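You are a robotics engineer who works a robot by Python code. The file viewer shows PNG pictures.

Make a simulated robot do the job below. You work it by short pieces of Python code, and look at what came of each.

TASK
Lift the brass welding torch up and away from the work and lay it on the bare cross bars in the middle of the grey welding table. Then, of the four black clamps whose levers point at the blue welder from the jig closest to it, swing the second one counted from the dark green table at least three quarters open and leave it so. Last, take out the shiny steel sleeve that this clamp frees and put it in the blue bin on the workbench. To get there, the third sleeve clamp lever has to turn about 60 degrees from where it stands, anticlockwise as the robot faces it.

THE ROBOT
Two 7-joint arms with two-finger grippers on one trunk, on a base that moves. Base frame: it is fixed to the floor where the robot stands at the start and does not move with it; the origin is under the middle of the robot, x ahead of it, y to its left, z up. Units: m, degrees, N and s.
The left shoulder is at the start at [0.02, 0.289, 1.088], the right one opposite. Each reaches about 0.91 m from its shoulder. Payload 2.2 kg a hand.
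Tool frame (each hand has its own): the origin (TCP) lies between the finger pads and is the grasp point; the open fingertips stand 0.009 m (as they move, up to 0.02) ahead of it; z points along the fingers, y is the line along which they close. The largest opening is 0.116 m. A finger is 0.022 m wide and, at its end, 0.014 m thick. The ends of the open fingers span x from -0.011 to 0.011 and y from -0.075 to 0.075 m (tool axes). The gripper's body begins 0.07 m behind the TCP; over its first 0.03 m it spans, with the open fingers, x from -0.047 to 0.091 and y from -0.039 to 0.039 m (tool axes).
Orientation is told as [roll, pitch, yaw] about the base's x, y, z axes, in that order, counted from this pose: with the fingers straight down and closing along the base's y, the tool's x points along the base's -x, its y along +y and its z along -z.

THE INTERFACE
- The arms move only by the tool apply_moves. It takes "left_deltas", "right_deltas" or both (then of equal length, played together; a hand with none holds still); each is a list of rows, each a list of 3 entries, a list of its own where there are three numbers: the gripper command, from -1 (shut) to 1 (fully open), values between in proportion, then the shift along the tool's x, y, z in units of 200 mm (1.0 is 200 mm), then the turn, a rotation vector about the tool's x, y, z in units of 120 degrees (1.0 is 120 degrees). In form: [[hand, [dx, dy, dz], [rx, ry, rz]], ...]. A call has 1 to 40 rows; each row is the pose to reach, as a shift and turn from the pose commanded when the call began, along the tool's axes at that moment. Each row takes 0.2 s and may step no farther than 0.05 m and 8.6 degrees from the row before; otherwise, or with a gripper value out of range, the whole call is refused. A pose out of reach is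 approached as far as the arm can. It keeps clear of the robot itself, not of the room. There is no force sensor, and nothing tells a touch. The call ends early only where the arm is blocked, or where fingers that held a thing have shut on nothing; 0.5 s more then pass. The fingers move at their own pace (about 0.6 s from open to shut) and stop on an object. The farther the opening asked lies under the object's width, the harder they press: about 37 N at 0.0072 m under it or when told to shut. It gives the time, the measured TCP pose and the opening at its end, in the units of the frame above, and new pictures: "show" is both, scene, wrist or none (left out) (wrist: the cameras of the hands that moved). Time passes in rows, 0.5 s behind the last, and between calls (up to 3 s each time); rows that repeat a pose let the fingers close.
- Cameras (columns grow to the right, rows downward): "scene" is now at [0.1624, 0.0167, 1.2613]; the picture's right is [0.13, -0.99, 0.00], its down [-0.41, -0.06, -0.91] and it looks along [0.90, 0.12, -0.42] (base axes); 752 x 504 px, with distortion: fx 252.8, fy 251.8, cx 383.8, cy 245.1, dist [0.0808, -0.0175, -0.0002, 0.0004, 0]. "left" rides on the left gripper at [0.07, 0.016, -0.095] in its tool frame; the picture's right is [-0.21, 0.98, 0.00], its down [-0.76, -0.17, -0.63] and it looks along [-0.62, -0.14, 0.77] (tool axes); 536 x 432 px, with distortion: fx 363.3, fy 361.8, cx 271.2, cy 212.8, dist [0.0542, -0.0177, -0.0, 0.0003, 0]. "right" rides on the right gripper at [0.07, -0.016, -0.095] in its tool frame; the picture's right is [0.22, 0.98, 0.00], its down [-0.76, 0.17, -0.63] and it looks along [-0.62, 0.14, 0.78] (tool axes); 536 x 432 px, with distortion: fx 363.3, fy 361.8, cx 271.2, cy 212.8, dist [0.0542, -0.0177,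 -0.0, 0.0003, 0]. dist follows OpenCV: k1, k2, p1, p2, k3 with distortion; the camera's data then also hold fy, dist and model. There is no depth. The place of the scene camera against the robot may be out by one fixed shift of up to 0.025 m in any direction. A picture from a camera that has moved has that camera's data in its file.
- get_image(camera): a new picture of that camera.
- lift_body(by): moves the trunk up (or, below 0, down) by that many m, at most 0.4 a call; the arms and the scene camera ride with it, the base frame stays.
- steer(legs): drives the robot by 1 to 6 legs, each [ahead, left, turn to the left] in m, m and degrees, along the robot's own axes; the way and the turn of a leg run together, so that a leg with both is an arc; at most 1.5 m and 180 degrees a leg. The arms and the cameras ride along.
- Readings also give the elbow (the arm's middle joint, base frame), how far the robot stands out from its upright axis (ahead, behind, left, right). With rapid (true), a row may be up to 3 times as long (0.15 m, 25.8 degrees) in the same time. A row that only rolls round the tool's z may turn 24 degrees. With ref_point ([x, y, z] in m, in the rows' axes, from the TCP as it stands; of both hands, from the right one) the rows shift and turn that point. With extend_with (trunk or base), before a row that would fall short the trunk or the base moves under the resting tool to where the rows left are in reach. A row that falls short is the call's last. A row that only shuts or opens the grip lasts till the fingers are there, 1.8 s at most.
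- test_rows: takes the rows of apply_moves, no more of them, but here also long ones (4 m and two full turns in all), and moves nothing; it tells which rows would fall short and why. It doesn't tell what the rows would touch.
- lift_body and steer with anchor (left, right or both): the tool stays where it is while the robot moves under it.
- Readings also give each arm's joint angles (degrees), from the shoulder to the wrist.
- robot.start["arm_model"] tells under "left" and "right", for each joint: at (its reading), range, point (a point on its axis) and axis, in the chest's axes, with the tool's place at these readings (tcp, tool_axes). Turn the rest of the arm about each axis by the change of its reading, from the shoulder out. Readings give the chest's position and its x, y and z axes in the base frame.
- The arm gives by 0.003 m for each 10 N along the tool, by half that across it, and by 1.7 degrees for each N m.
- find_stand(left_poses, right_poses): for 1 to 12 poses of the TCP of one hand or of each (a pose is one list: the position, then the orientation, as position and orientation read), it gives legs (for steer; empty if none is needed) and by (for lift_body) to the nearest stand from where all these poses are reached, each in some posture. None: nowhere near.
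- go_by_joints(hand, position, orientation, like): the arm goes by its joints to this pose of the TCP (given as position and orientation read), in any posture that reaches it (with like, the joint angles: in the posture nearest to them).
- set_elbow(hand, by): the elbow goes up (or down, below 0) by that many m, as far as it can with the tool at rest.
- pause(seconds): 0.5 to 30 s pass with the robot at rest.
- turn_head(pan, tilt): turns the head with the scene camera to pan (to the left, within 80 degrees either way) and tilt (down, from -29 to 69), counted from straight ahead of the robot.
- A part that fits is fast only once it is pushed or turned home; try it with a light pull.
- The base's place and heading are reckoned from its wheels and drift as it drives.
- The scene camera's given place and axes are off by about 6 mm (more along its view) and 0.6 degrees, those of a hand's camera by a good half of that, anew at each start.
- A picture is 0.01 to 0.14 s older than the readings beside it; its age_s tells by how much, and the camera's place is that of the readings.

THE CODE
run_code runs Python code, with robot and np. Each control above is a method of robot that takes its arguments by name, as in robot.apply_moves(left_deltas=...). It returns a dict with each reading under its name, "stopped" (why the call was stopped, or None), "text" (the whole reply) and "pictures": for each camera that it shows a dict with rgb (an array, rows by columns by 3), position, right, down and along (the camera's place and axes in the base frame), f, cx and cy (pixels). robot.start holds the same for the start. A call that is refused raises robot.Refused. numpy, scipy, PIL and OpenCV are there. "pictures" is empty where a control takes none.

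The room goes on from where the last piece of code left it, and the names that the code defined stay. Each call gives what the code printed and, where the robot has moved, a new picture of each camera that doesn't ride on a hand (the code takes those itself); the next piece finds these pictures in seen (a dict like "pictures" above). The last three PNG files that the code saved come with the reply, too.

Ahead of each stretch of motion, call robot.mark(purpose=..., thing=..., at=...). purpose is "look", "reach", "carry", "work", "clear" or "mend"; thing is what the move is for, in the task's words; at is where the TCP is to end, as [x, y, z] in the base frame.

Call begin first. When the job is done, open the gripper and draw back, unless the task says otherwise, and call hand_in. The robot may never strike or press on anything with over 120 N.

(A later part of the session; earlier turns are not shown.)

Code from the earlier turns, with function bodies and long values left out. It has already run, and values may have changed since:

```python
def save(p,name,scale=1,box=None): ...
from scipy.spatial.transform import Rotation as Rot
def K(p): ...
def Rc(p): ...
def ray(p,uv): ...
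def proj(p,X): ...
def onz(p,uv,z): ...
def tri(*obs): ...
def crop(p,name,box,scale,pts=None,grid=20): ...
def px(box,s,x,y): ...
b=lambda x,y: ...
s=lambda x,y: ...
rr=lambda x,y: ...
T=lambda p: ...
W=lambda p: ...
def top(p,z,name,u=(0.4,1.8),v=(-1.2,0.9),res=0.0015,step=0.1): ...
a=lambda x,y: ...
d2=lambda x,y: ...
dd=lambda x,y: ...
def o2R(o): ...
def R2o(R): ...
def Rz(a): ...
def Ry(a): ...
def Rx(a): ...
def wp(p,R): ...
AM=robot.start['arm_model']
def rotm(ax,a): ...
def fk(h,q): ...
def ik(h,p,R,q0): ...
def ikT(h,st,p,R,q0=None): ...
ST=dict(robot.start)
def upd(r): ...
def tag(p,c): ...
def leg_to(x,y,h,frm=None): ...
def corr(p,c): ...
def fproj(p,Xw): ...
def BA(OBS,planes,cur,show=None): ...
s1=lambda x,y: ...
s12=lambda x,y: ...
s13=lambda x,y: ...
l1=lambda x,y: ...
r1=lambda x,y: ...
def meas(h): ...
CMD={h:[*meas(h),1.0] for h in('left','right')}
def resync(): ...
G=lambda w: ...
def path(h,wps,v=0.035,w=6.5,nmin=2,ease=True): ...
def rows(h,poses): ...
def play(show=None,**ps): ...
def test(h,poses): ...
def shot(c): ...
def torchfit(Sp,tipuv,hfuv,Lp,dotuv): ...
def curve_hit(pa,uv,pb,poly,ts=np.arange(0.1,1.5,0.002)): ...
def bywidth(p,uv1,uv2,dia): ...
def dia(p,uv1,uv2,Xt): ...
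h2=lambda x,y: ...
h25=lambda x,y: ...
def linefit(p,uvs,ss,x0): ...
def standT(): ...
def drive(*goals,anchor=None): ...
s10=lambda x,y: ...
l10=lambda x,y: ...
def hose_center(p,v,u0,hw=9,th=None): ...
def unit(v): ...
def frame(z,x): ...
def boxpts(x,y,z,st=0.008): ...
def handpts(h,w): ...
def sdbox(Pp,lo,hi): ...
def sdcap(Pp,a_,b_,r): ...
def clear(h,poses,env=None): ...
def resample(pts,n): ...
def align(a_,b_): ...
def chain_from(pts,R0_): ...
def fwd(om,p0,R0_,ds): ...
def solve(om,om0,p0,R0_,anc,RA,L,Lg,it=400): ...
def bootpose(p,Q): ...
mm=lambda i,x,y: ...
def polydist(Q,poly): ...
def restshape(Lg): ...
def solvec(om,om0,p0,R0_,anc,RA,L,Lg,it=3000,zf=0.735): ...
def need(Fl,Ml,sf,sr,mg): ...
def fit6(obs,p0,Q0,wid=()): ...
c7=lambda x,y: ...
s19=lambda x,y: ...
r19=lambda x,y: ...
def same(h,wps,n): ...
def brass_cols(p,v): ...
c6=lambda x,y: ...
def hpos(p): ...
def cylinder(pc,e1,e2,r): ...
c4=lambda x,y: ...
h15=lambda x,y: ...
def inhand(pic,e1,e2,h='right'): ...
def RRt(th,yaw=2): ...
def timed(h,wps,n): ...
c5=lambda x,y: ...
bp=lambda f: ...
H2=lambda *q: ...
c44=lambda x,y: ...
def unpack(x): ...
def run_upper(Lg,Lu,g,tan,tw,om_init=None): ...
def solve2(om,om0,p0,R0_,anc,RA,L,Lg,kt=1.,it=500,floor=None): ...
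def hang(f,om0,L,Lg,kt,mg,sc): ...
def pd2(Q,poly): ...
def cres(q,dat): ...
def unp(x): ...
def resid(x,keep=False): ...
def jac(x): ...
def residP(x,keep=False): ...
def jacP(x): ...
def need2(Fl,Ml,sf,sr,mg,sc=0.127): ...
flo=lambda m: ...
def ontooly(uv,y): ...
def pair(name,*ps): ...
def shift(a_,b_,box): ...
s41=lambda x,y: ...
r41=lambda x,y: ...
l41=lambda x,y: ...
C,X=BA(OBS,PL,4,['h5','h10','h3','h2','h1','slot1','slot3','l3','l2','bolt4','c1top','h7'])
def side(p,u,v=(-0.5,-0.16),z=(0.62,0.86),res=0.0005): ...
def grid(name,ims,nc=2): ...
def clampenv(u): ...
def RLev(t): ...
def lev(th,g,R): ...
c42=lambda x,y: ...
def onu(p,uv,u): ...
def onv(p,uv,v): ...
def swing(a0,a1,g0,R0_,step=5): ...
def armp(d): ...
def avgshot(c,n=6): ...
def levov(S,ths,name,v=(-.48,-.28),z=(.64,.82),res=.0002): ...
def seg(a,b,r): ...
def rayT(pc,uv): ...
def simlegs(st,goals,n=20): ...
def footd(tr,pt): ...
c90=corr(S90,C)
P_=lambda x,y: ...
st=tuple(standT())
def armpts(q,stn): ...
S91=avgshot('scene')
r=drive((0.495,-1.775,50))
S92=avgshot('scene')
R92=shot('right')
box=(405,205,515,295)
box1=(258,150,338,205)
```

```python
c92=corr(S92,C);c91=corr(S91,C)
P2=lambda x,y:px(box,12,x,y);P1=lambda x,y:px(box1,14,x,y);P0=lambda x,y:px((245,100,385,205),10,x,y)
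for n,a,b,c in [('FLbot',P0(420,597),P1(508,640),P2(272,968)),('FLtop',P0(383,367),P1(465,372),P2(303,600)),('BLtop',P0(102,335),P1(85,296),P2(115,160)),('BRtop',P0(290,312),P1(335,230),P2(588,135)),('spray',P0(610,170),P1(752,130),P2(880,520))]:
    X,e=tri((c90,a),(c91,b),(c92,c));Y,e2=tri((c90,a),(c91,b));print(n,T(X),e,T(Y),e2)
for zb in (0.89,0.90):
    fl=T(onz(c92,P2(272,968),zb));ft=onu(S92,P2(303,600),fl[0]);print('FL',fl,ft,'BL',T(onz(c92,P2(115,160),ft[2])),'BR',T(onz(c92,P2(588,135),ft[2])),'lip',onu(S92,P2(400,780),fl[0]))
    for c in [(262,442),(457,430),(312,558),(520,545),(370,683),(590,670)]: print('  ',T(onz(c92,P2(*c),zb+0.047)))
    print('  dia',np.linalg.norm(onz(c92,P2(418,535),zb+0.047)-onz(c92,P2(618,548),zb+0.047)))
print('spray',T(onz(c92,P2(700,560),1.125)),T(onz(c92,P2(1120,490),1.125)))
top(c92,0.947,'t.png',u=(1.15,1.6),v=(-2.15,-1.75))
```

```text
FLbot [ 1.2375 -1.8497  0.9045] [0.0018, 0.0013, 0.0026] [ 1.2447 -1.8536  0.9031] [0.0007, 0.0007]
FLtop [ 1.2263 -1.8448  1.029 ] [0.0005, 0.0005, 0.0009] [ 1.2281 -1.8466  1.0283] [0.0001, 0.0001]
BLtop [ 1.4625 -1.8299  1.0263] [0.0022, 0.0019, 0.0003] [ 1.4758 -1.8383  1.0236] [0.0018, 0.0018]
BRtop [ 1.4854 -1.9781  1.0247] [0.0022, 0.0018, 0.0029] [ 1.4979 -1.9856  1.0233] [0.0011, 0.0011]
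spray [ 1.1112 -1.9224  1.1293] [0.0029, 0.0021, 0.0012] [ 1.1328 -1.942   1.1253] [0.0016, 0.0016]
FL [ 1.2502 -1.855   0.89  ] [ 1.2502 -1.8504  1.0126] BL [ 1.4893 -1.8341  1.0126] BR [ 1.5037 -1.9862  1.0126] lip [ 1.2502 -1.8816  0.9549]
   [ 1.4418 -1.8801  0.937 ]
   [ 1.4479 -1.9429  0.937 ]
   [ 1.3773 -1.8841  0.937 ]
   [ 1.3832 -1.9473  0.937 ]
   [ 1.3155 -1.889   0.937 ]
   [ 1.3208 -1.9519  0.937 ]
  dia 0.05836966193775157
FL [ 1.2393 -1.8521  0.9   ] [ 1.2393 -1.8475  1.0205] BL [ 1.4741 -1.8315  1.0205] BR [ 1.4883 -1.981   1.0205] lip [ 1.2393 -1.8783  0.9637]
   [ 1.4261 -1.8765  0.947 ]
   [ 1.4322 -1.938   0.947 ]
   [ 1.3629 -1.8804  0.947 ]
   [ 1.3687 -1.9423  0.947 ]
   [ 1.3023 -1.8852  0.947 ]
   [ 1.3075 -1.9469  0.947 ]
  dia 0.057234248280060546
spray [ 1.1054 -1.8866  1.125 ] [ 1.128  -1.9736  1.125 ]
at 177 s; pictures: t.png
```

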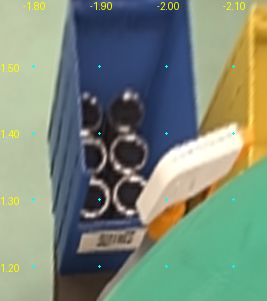

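```python
Rb=Rz(4.5)@RLev(0)
ENV4={'bottle':seg((1.12,-1.925,0.9),(1.12,-1.925,1.09),0.045),'head':seg((1.105,-1.885,1.115),(1.128,-1.975,1.115),0.018),
 'wallL':seg((1.235,-1.847,1.023),(1.47,-1.831,1.023),0.004),'wallR':seg((1.247,-1.996,1.023),(1.486,-1.98,1.023),0.004),'back':seg((1.46,-1.831,1.02),(1.476,-1.98,1.02),0.01)}
ps=path('right',[((1.25,-1.80,1.19),Rb,None),((1.322,-1.898,1.16),None,None),((1.333,-1.913,1.10),None,None)],v=0.04)
t_=test('right',ps+[(np.array([1.333,-1.913,0.96]),Rb,-1)]);d=clear('right',ps,ENV4);print(len(ps))
clear('right',[(np.array([1.333,-1.913,1.0]),Rb,G(0.06))],ENV4)
if 'every row' in t_['text'] and d>0.04:
    robot.mark(purpose='carry',thing='shiny steel sleeve',at=W([1.333,-1.913,1.0]).tolist())
    r=play(right=ps);print(T(np.array(r['right_elbow'])))
    S93=avgshot('scene');R93=avgshot('right',3)
    save(S93,'s.png',2);save(R93,'r.png',2)
```

```text
every row is in reach
{'bottle': (0.1308, 10), 'head': (0.1353, 9), 'wallL': (0.0797, 15), 'wallR': (0.0831, 15), 'back': (0.1195, 15)}
16
{'bottle': (0.1163, 0), 'head': (0.142, 0), 'wallL': (0.0493, 0), 'wallR': (0.051, 0), 'back': (0.0728, 0)}
right at [ 1.3338 -1.9143  1.1008] err mm [ 0.8 -1.3  0.8] rot err [ 0.  -0.1 -0.2] open 0.0385 [154.2, 45.4, -48.4, 81.4, -7.4, -48.0, -94.8]
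stopped: None t 182.0 chest [0.137, -1.7874, 1.3061]
[ 1.0564 -1.9085  1.5139]
at 182 s; pictures: scene, s.png, r.png
```

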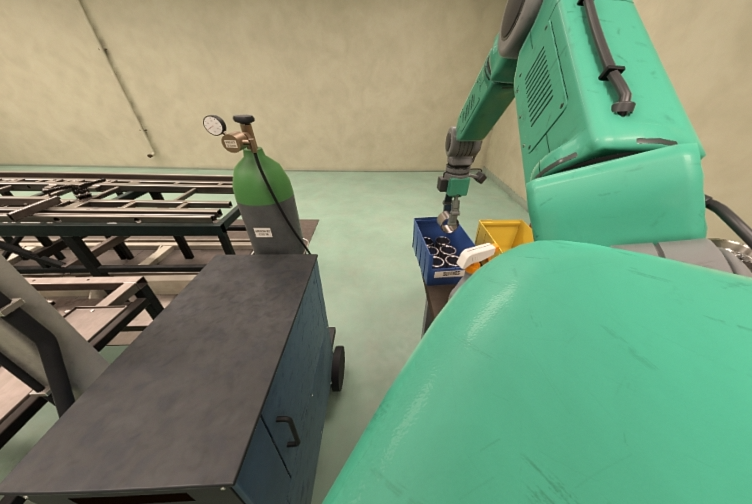

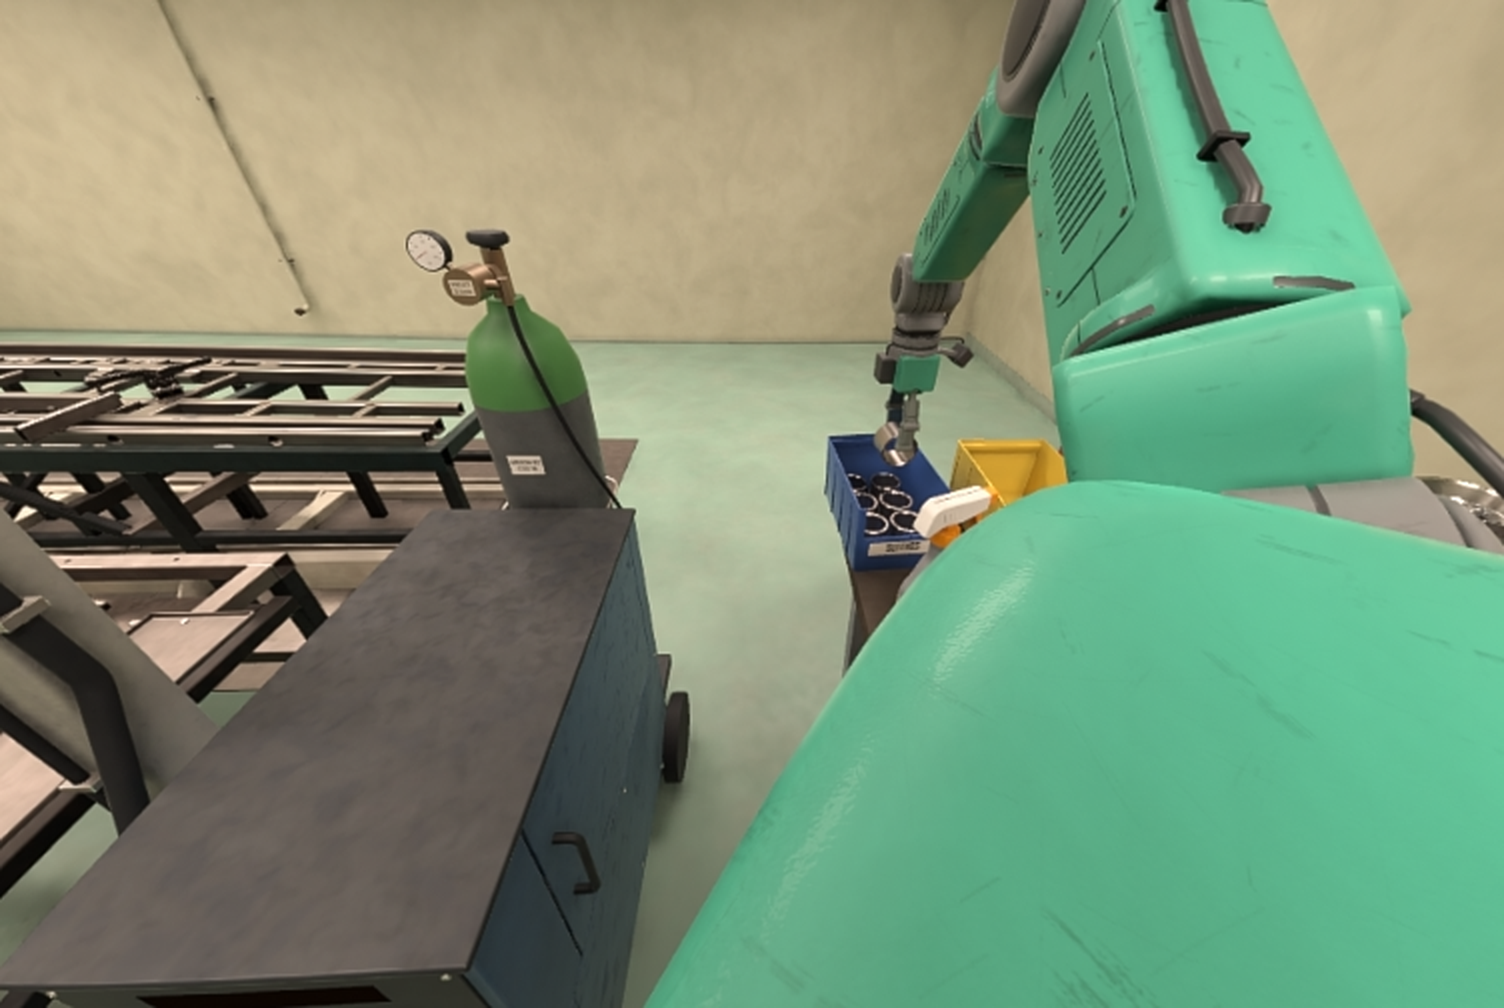

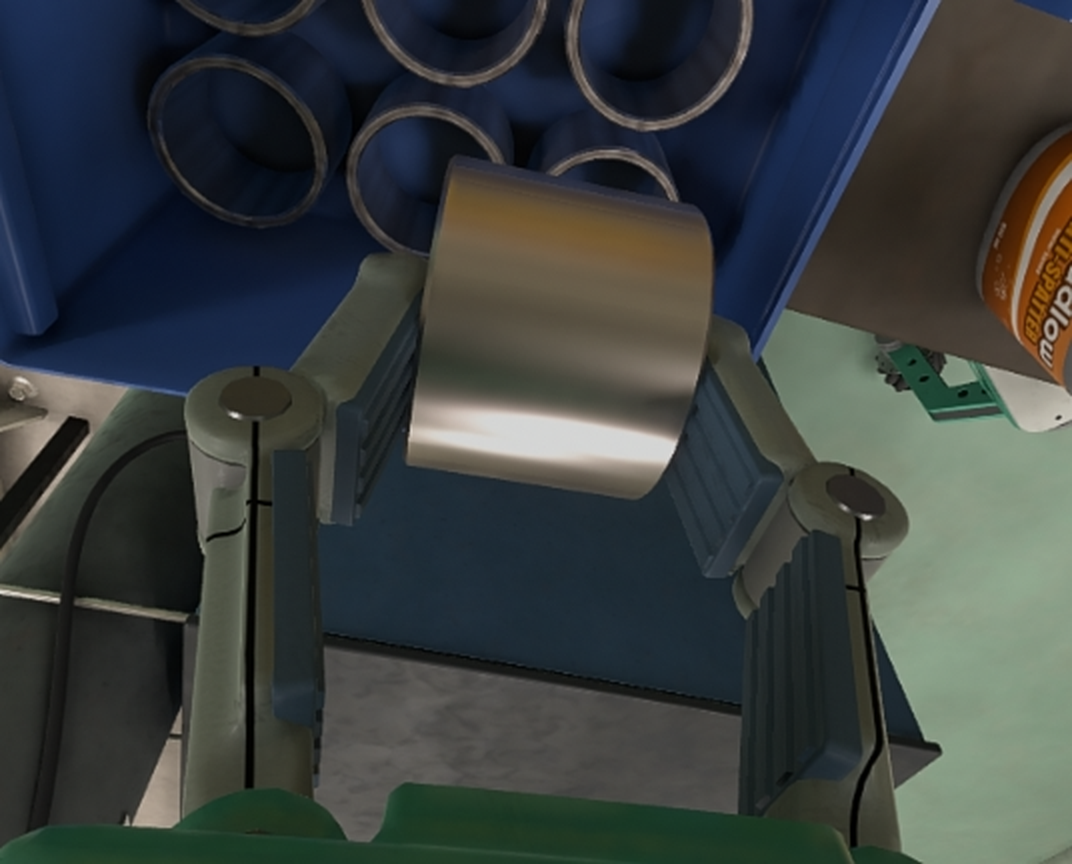

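```python
r93=corr(R93,C)
for n,a,b in [('backL',(238,141),(262,442)),('midL',(429,180),(312,558)),('frontR',(660,27),(590,670))]:
    X,e=tri((r93,h2(*a)),(c92,P2(*b)));print(n,T(X),e)
def circ(pts,z):
    Q=np.array([T(onz(r93,h2(*p),z))[:2] for p in pts]);A_=np.c_[2*Q,np.ones(len(Q))];s=np.linalg.lstsq(A_,(Q**2).sum(1),rcond=None)[0];return s[:2].round(4),round(2*np.sqrt(s[2]+s[:2]@s[:2]),4)
rings={'backL':[(148,120),(215,56),(328,160),(262,226),(180,190),(295,92)],'midL':[(347,175),(425,106),(503,160),(380,237),(370,128)],'frontR':[(566,35),(650,131),(753,15),(720,102),(590,103)],'midR':[(361,0),(460,86),(548,5),(395,62),(520,62)],'frontL':[(548,171),(605,149),(678,199),(650,163)]}
for z in (0.945,0.95,0.955): print(z,{k:circ(v,z) for k,v in rings.items()})
# the held sleeve
o,a1=rayT(r93,h2(460,157));_,a2=rayT(r93,h2(690,205));_,b1=rayT(r93,h2(412,465));_,b2=rayT(r93,h2(635,498))
pm,Rm=meas('right');Rq=Rz(-4.5)
an=[np.degrees(np.arctan2((Rq@d)[1],-d[2])) for d in (a1,a2,b1,b2)];mid=np.radians(np.mean(an));half=np.radians((an[2]+an[3]-an[0]-an[1])/4);oo=Rq@(o-pm)
for r_ in (0.026,0.027,0.028):
    D=r_/np.sin(half);print(r_,oo[1]+D*np.sin(mid),oo[2]-D*np.cos(mid),oo[2]-D*np.cos(mid)-r_,[(oo+Rq@d*D*np.cos(half)/np.hypot((Rq@d)[1],d[2]))[0].round(4) for d in (rayT(r93,h2(452,158))[1],rayT(r93,h2(700,209))[1])])
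```

```text
backL [ 1.4285 -1.8758  0.9466] [0.0014, 0.0014]
midL [ 1.3669 -1.8805  0.9449] [0.001, 0.001]
frontR [ 1.3092 -1.9464  0.9461] [0.001, 0.001]
0.945 {'backL': (array([ 1.4291, -1.8717]), np.float64(0.056)), 'midL': (array([ 1.3664, -1.8766]), np.float64(0.0545)), 'frontR': (array([ 1.3086, -1.9432]), np.float64(0.0562)), 'midR': (array([ 1.3714, -1.9384]), np.float64(0.0561)), 'frontL': (array([ 1.3045, -1.879 ]), np.float64(0.0579))}
0.95 {'backL': (array([ 1.4277, -1.8739]), np.float64(0.0549)), 'midL': (array([ 1.3662, -1.8787]), np.float64(0.0534)), 'frontR': (array([ 1.3096, -1.9439]), np.float64(0.055)), 'midR': (array([ 1.3712, -1.9393]), np.float64(0.055)), 'frontL': (array([ 1.3056, -1.8811]), np.float64(0.0568))}
0.955 {'backL': (array([ 1.4263, -1.8761]), np.float64(0.0537)), 'midL': (array([ 1.3661, -1.8808]), np.float64(0.0523)), 'frontR': (array([ 1.3106, -1.9447]), np.float64(0.0539)), 'midR': (array([ 1.3709, -1.9401]), np.float64(0.0539)), 'frontL': (array([ 1.3066, -1.8832]), np.float64(0.0556))}
0.026 -0.0015954969590298157 -0.01617652781559724 -0.042176527815597234 [np.float64(0.0237), np.float64(-0.018)]
0.027 0.0009966236543855617 -0.020359500796406152 -0.04735950079640615 [np.float64(0.0239), np.float64(-0.0194)]
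0.028 0.003588744267800953 -0.02454247377721508 -0.052542473777215076 [np.float64(0.0241), np.float64(-0.0208)]
at 182 s; pictures: none, as the robot has not moved
```

```python
pf=np.array([1.336,-1.910,0.994])
p0=CMD['right'][0]
ps=[(p0+(pf-p0)*s,Rb,-1) for s in (0.12,0.36,0.62,0.82,0.94,1.0)]
robot.mark(purpose='carry',thing='shiny steel sleeve',at=W(pf).tolist())
r=play(right=ps);print(T(np.array(r['right_elbow'])))
S94=avgshot('scene');R94=avgshot('right',3)
crop(S94,'s.png',box,10);save(R94,'r.png',2)
```

```text
right at [ 1.3356 -1.9099  0.9992] err mm [-0.4  0.1  5.2] rot err [ 0.  -0.2  0. ] open 0.0383 [141.5, 54.1, -38.8, 77.8, -9.2, -39.7, -93.2]
stopped: None t 183.5 chest [0.1346, -1.7865, 1.3072]
[ 1.0928 -1.9079  1.4475]
at 184 s; pictures: scene, s.png, r.png
```

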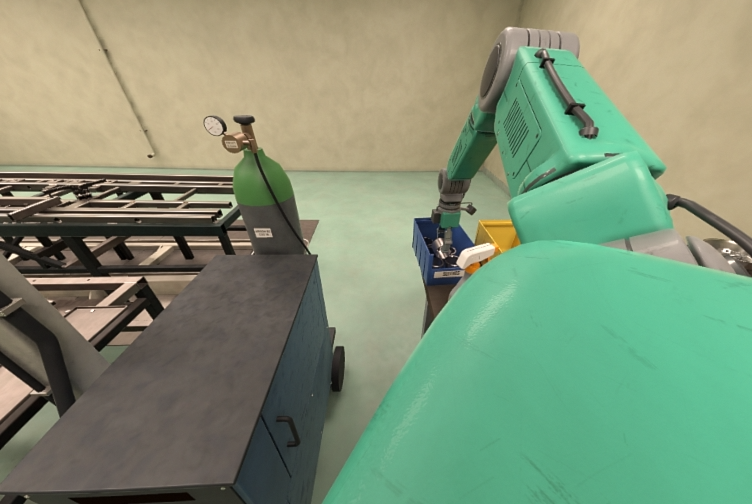

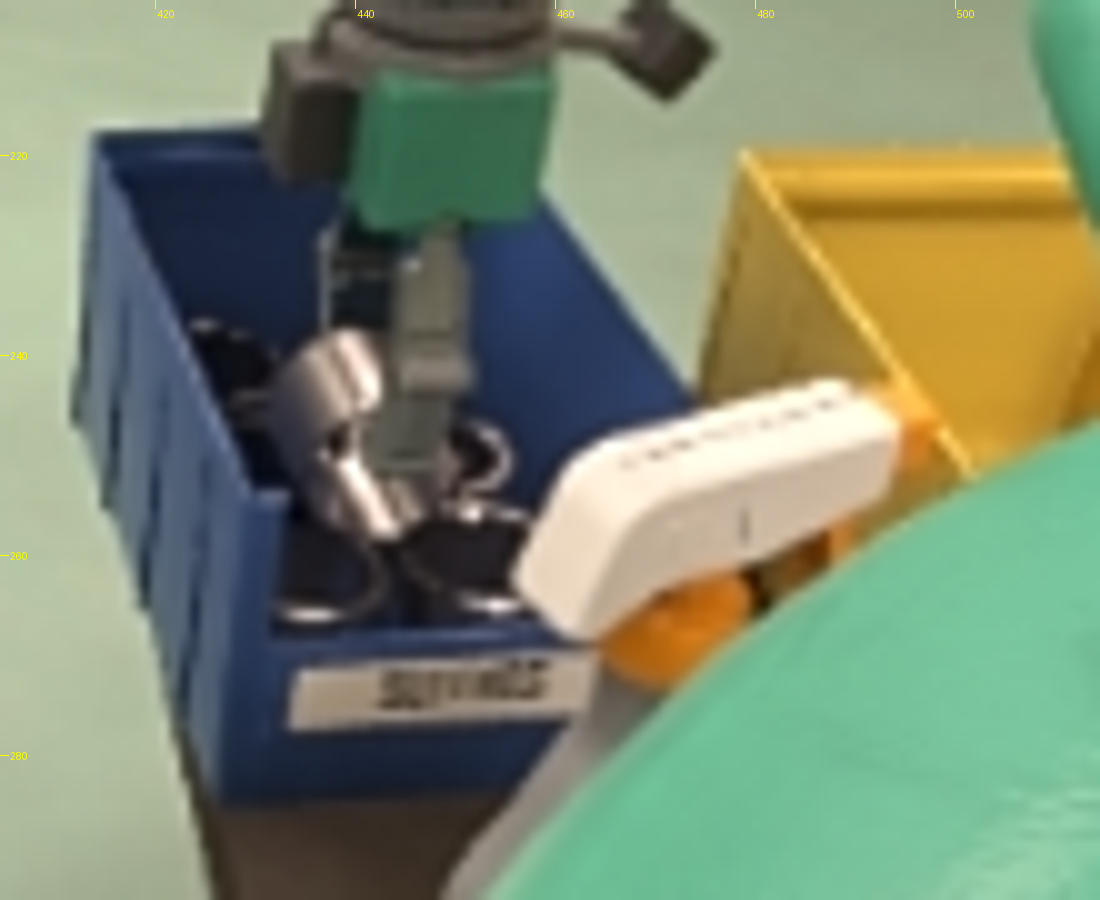

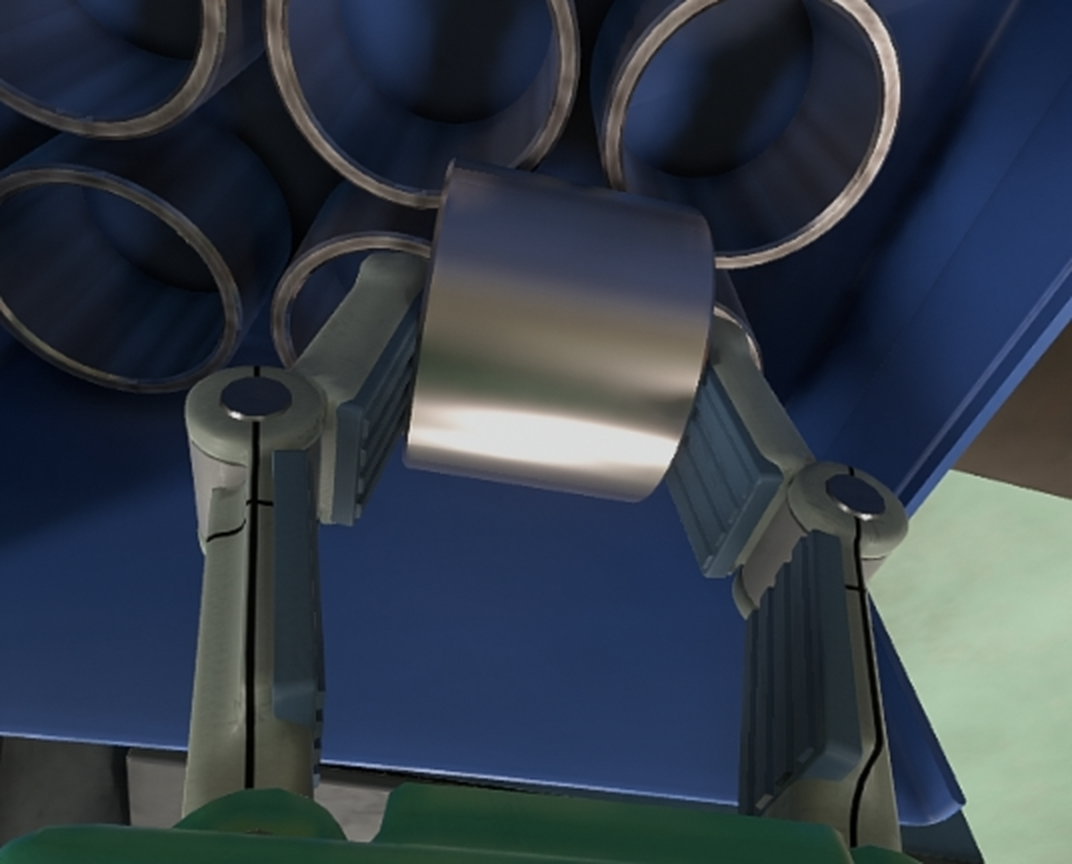

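```python
p1=pf+[0,0,0.004]
ps=[(p1,Rb,G(0.07)),(p1,Rb,G(0.07)),(p1,Rb,G(0.07))]
keep=list(CMD['right']);CMD['right']=list(ps[-1])
ps+=path('right',[(p1+[0,0,0.07],None,None),((1.33,-1.905,1.13),None,None)])
CMD['right']=keep
robot.mark(purpose='clear',thing='shiny steel sleeve',at=W(ps[-1][0]).tolist())
r=play(right=ps)
S95=avgshot('scene');R95=avgshot('right',3)
crop(S95,'s.png',box,10);save(R95,'r.png',2)
```

```text
right at [ 1.3265 -1.9033  1.1291] err mm [-3.5  1.7 -0.9] rot err [ 0.  -0.2 -0.1] open 0.068 [156.7, 42.4, -48.8, 82.9, -8.2, -50.0, -93.1]
stopped: None t 185.9 chest [0.136, -1.7863, 1.3065]
at 186 s; pictures: scene, s.png, r.png
```

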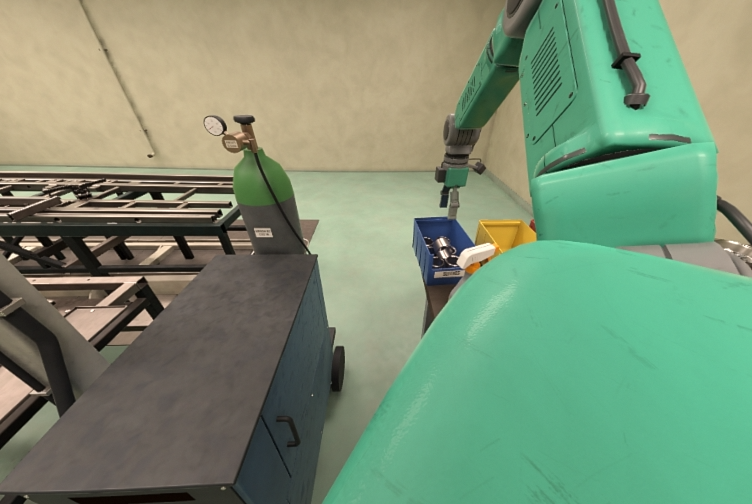

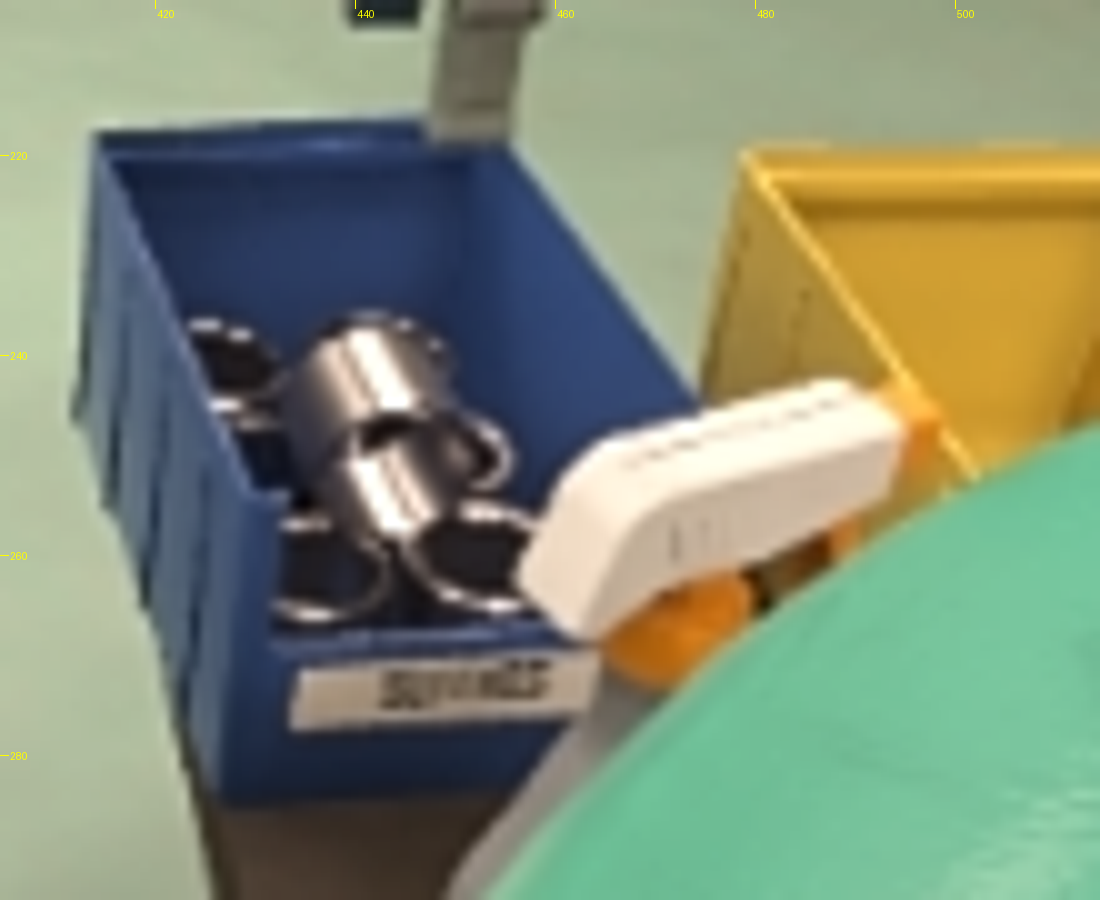

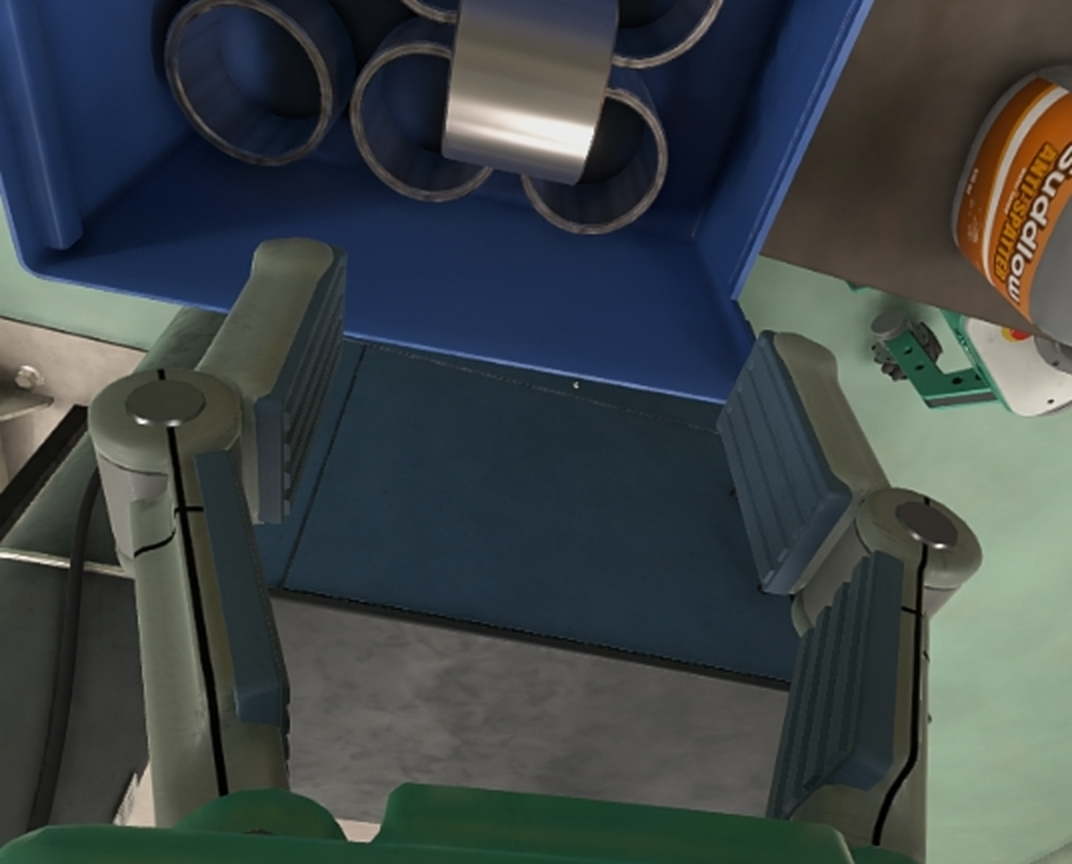

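```python
ps=path('right',[((1.27,-1.81,1.18),None,None),((1.08,-1.61,1.19),None,None)],v=0.04)
t_=test('right',ps);d=clear('right',ps,ENV4)
if 'every row' in t_['text'] and d>0.04:
    robot.mark(purpose='clear',thing='blue bin',at=W(ps[-1][0]).tolist())
    r=play(right=ps)
    S96=avgshot('scene');crop(S96,'a.png',box,8)
    robot.mark(purpose='look',thing='brass welding torch and opened clamp',at=W(ps[-1][0]).tolist())
    upd(robot.turn_head(pan=5,tilt=25))
    S97=avgshot('scene');save(S97,'s.png',2)
    q=fproj(corr(S97,C),W(np.array([[1.173,-0.36,0.79],[0.85,0.42,0.74]])));print(q)
    crop(S97,'b.png',(int(q[:,0].min())-50,int(q[:,1].min())-35,int(q[:,0].max())+50,int(q[:,1].max())+45),8)
```

```text
every row is in reach
{'bottle': (0.1068, 1), 'head': (0.1191, 4), 'wallL': (0.0996, 0), 'wallR': (0.1258, 0), 'back': (0.125, 0)}
right at [ 1.0788 -1.6106  1.1895] err mm [-1.2 -0.6 -0.5] rot err [-0.1 -0.2 -0.1] open 0.068 [158.0, 1.7, -21.2, 118.5, 9.6, -40.5, -65.3]
stopped: None t 189.3 chest [0.1345, -1.7842, 1.3055]
[[371.1327 250.4759]
 [290.8479 225.9319]]
at 191 s; pictures: scene, a.png, s.png, b.png
```

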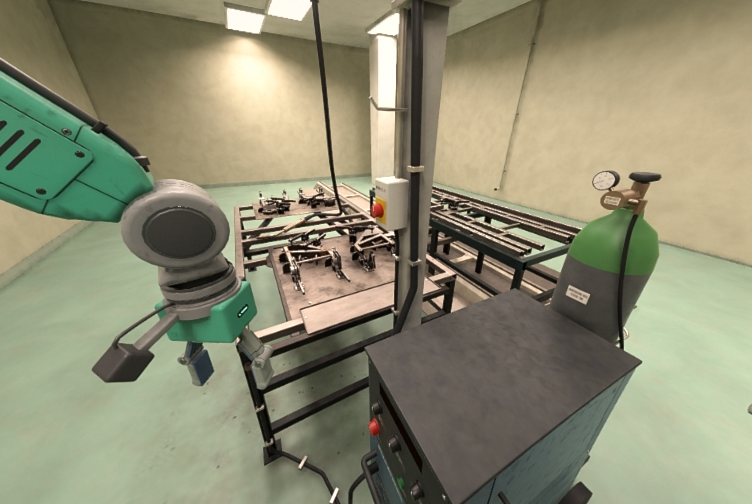

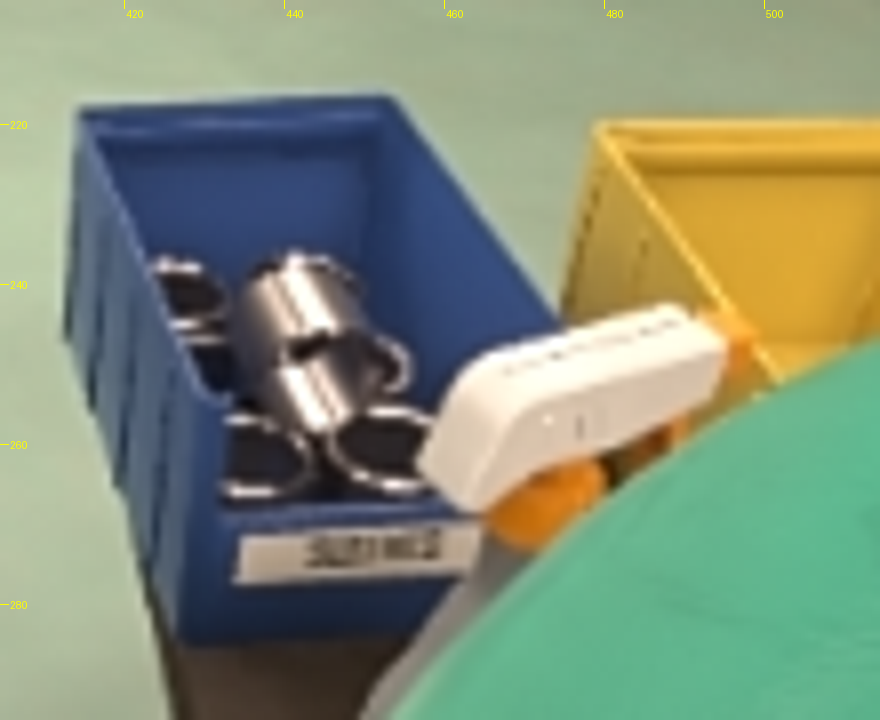

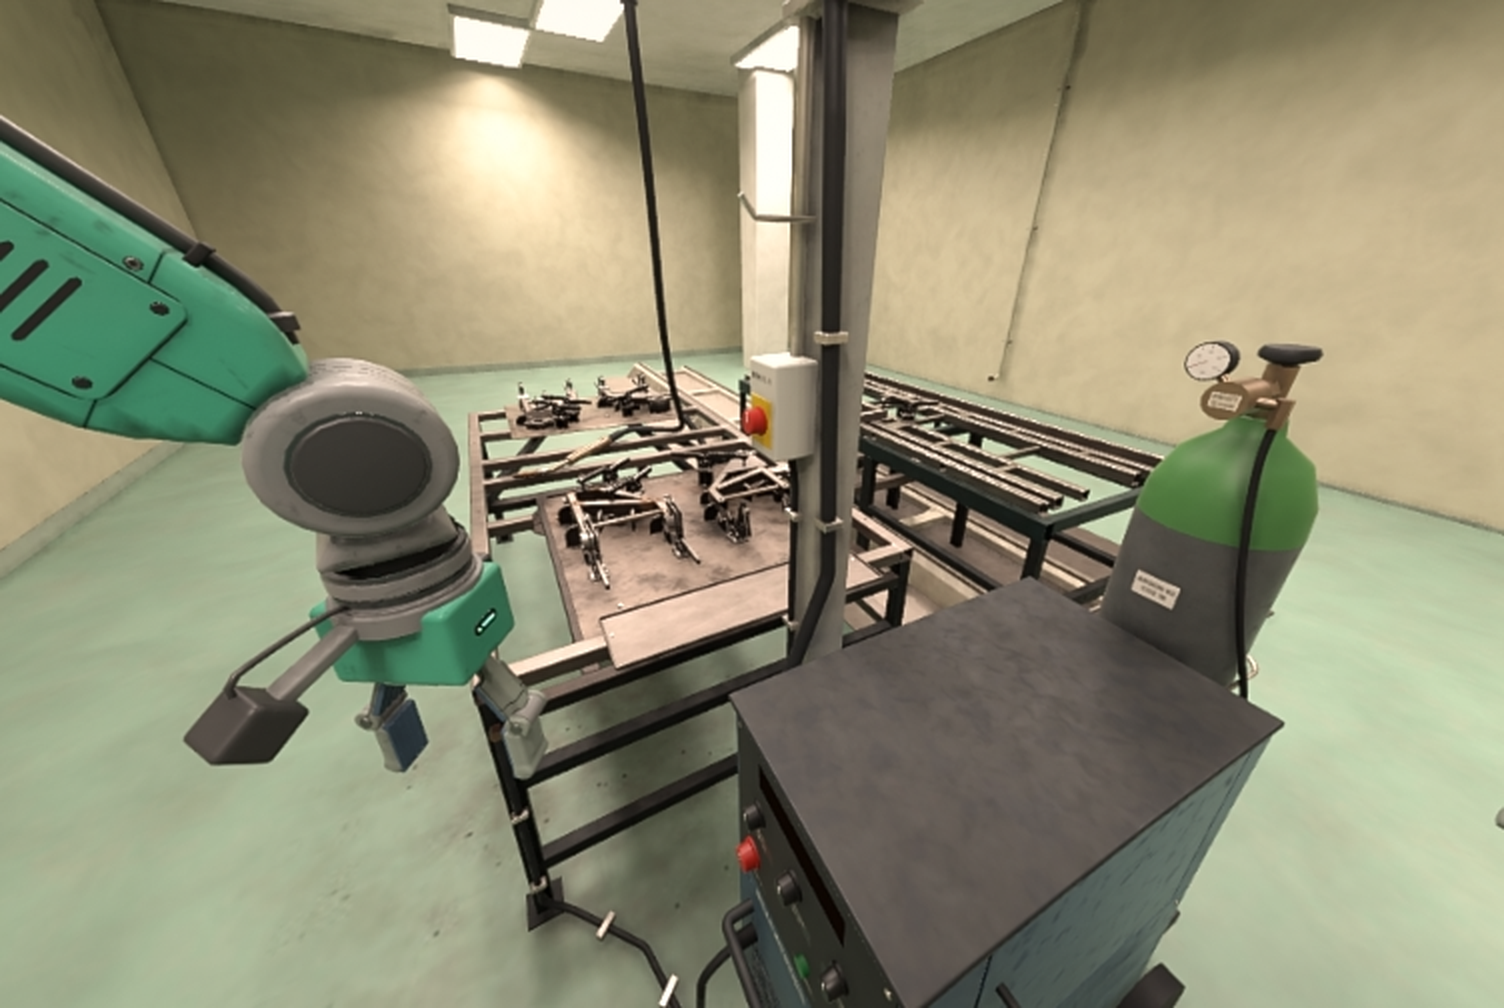

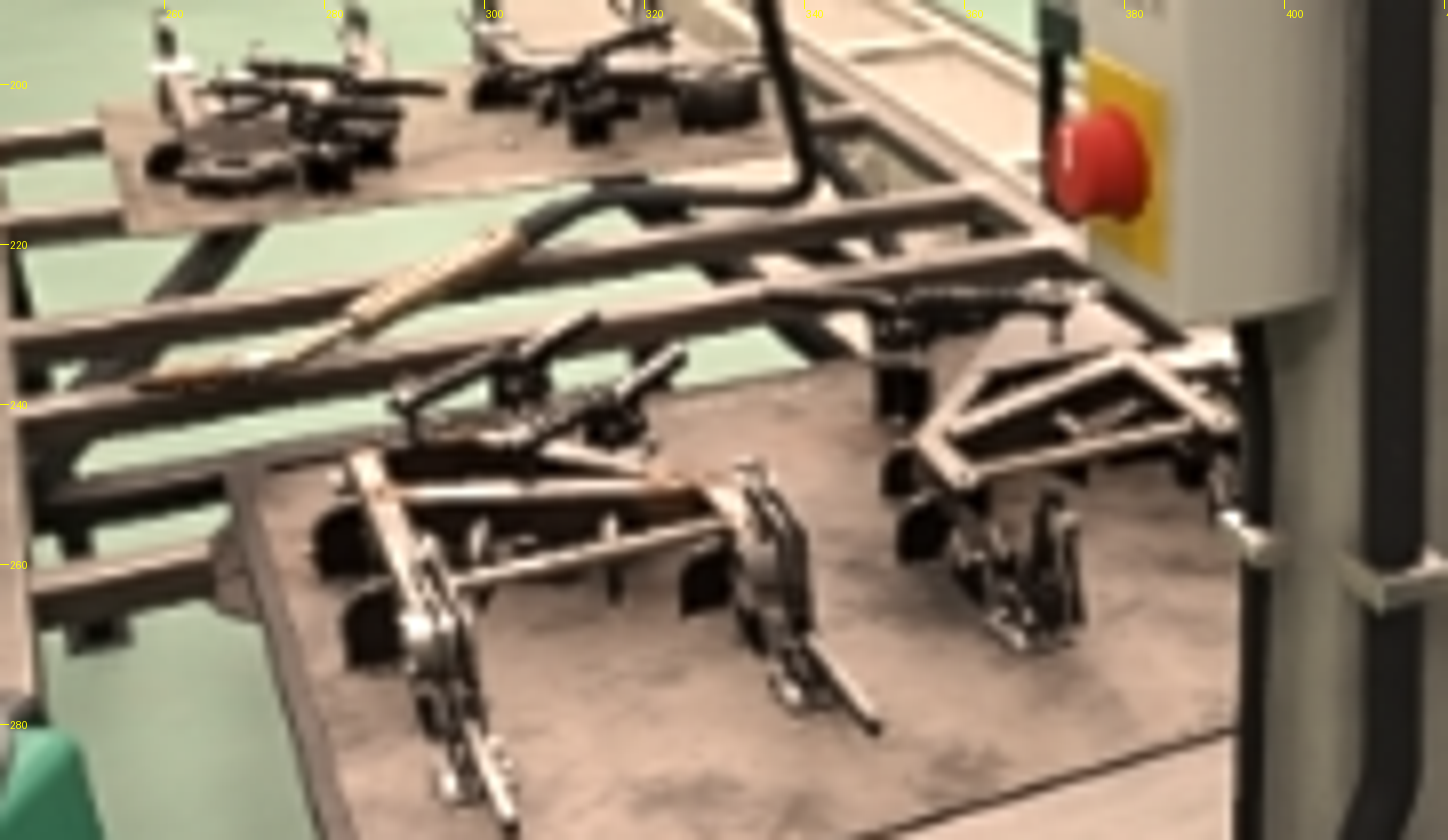

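Request:
hand_in()

```text
Handed in.
```

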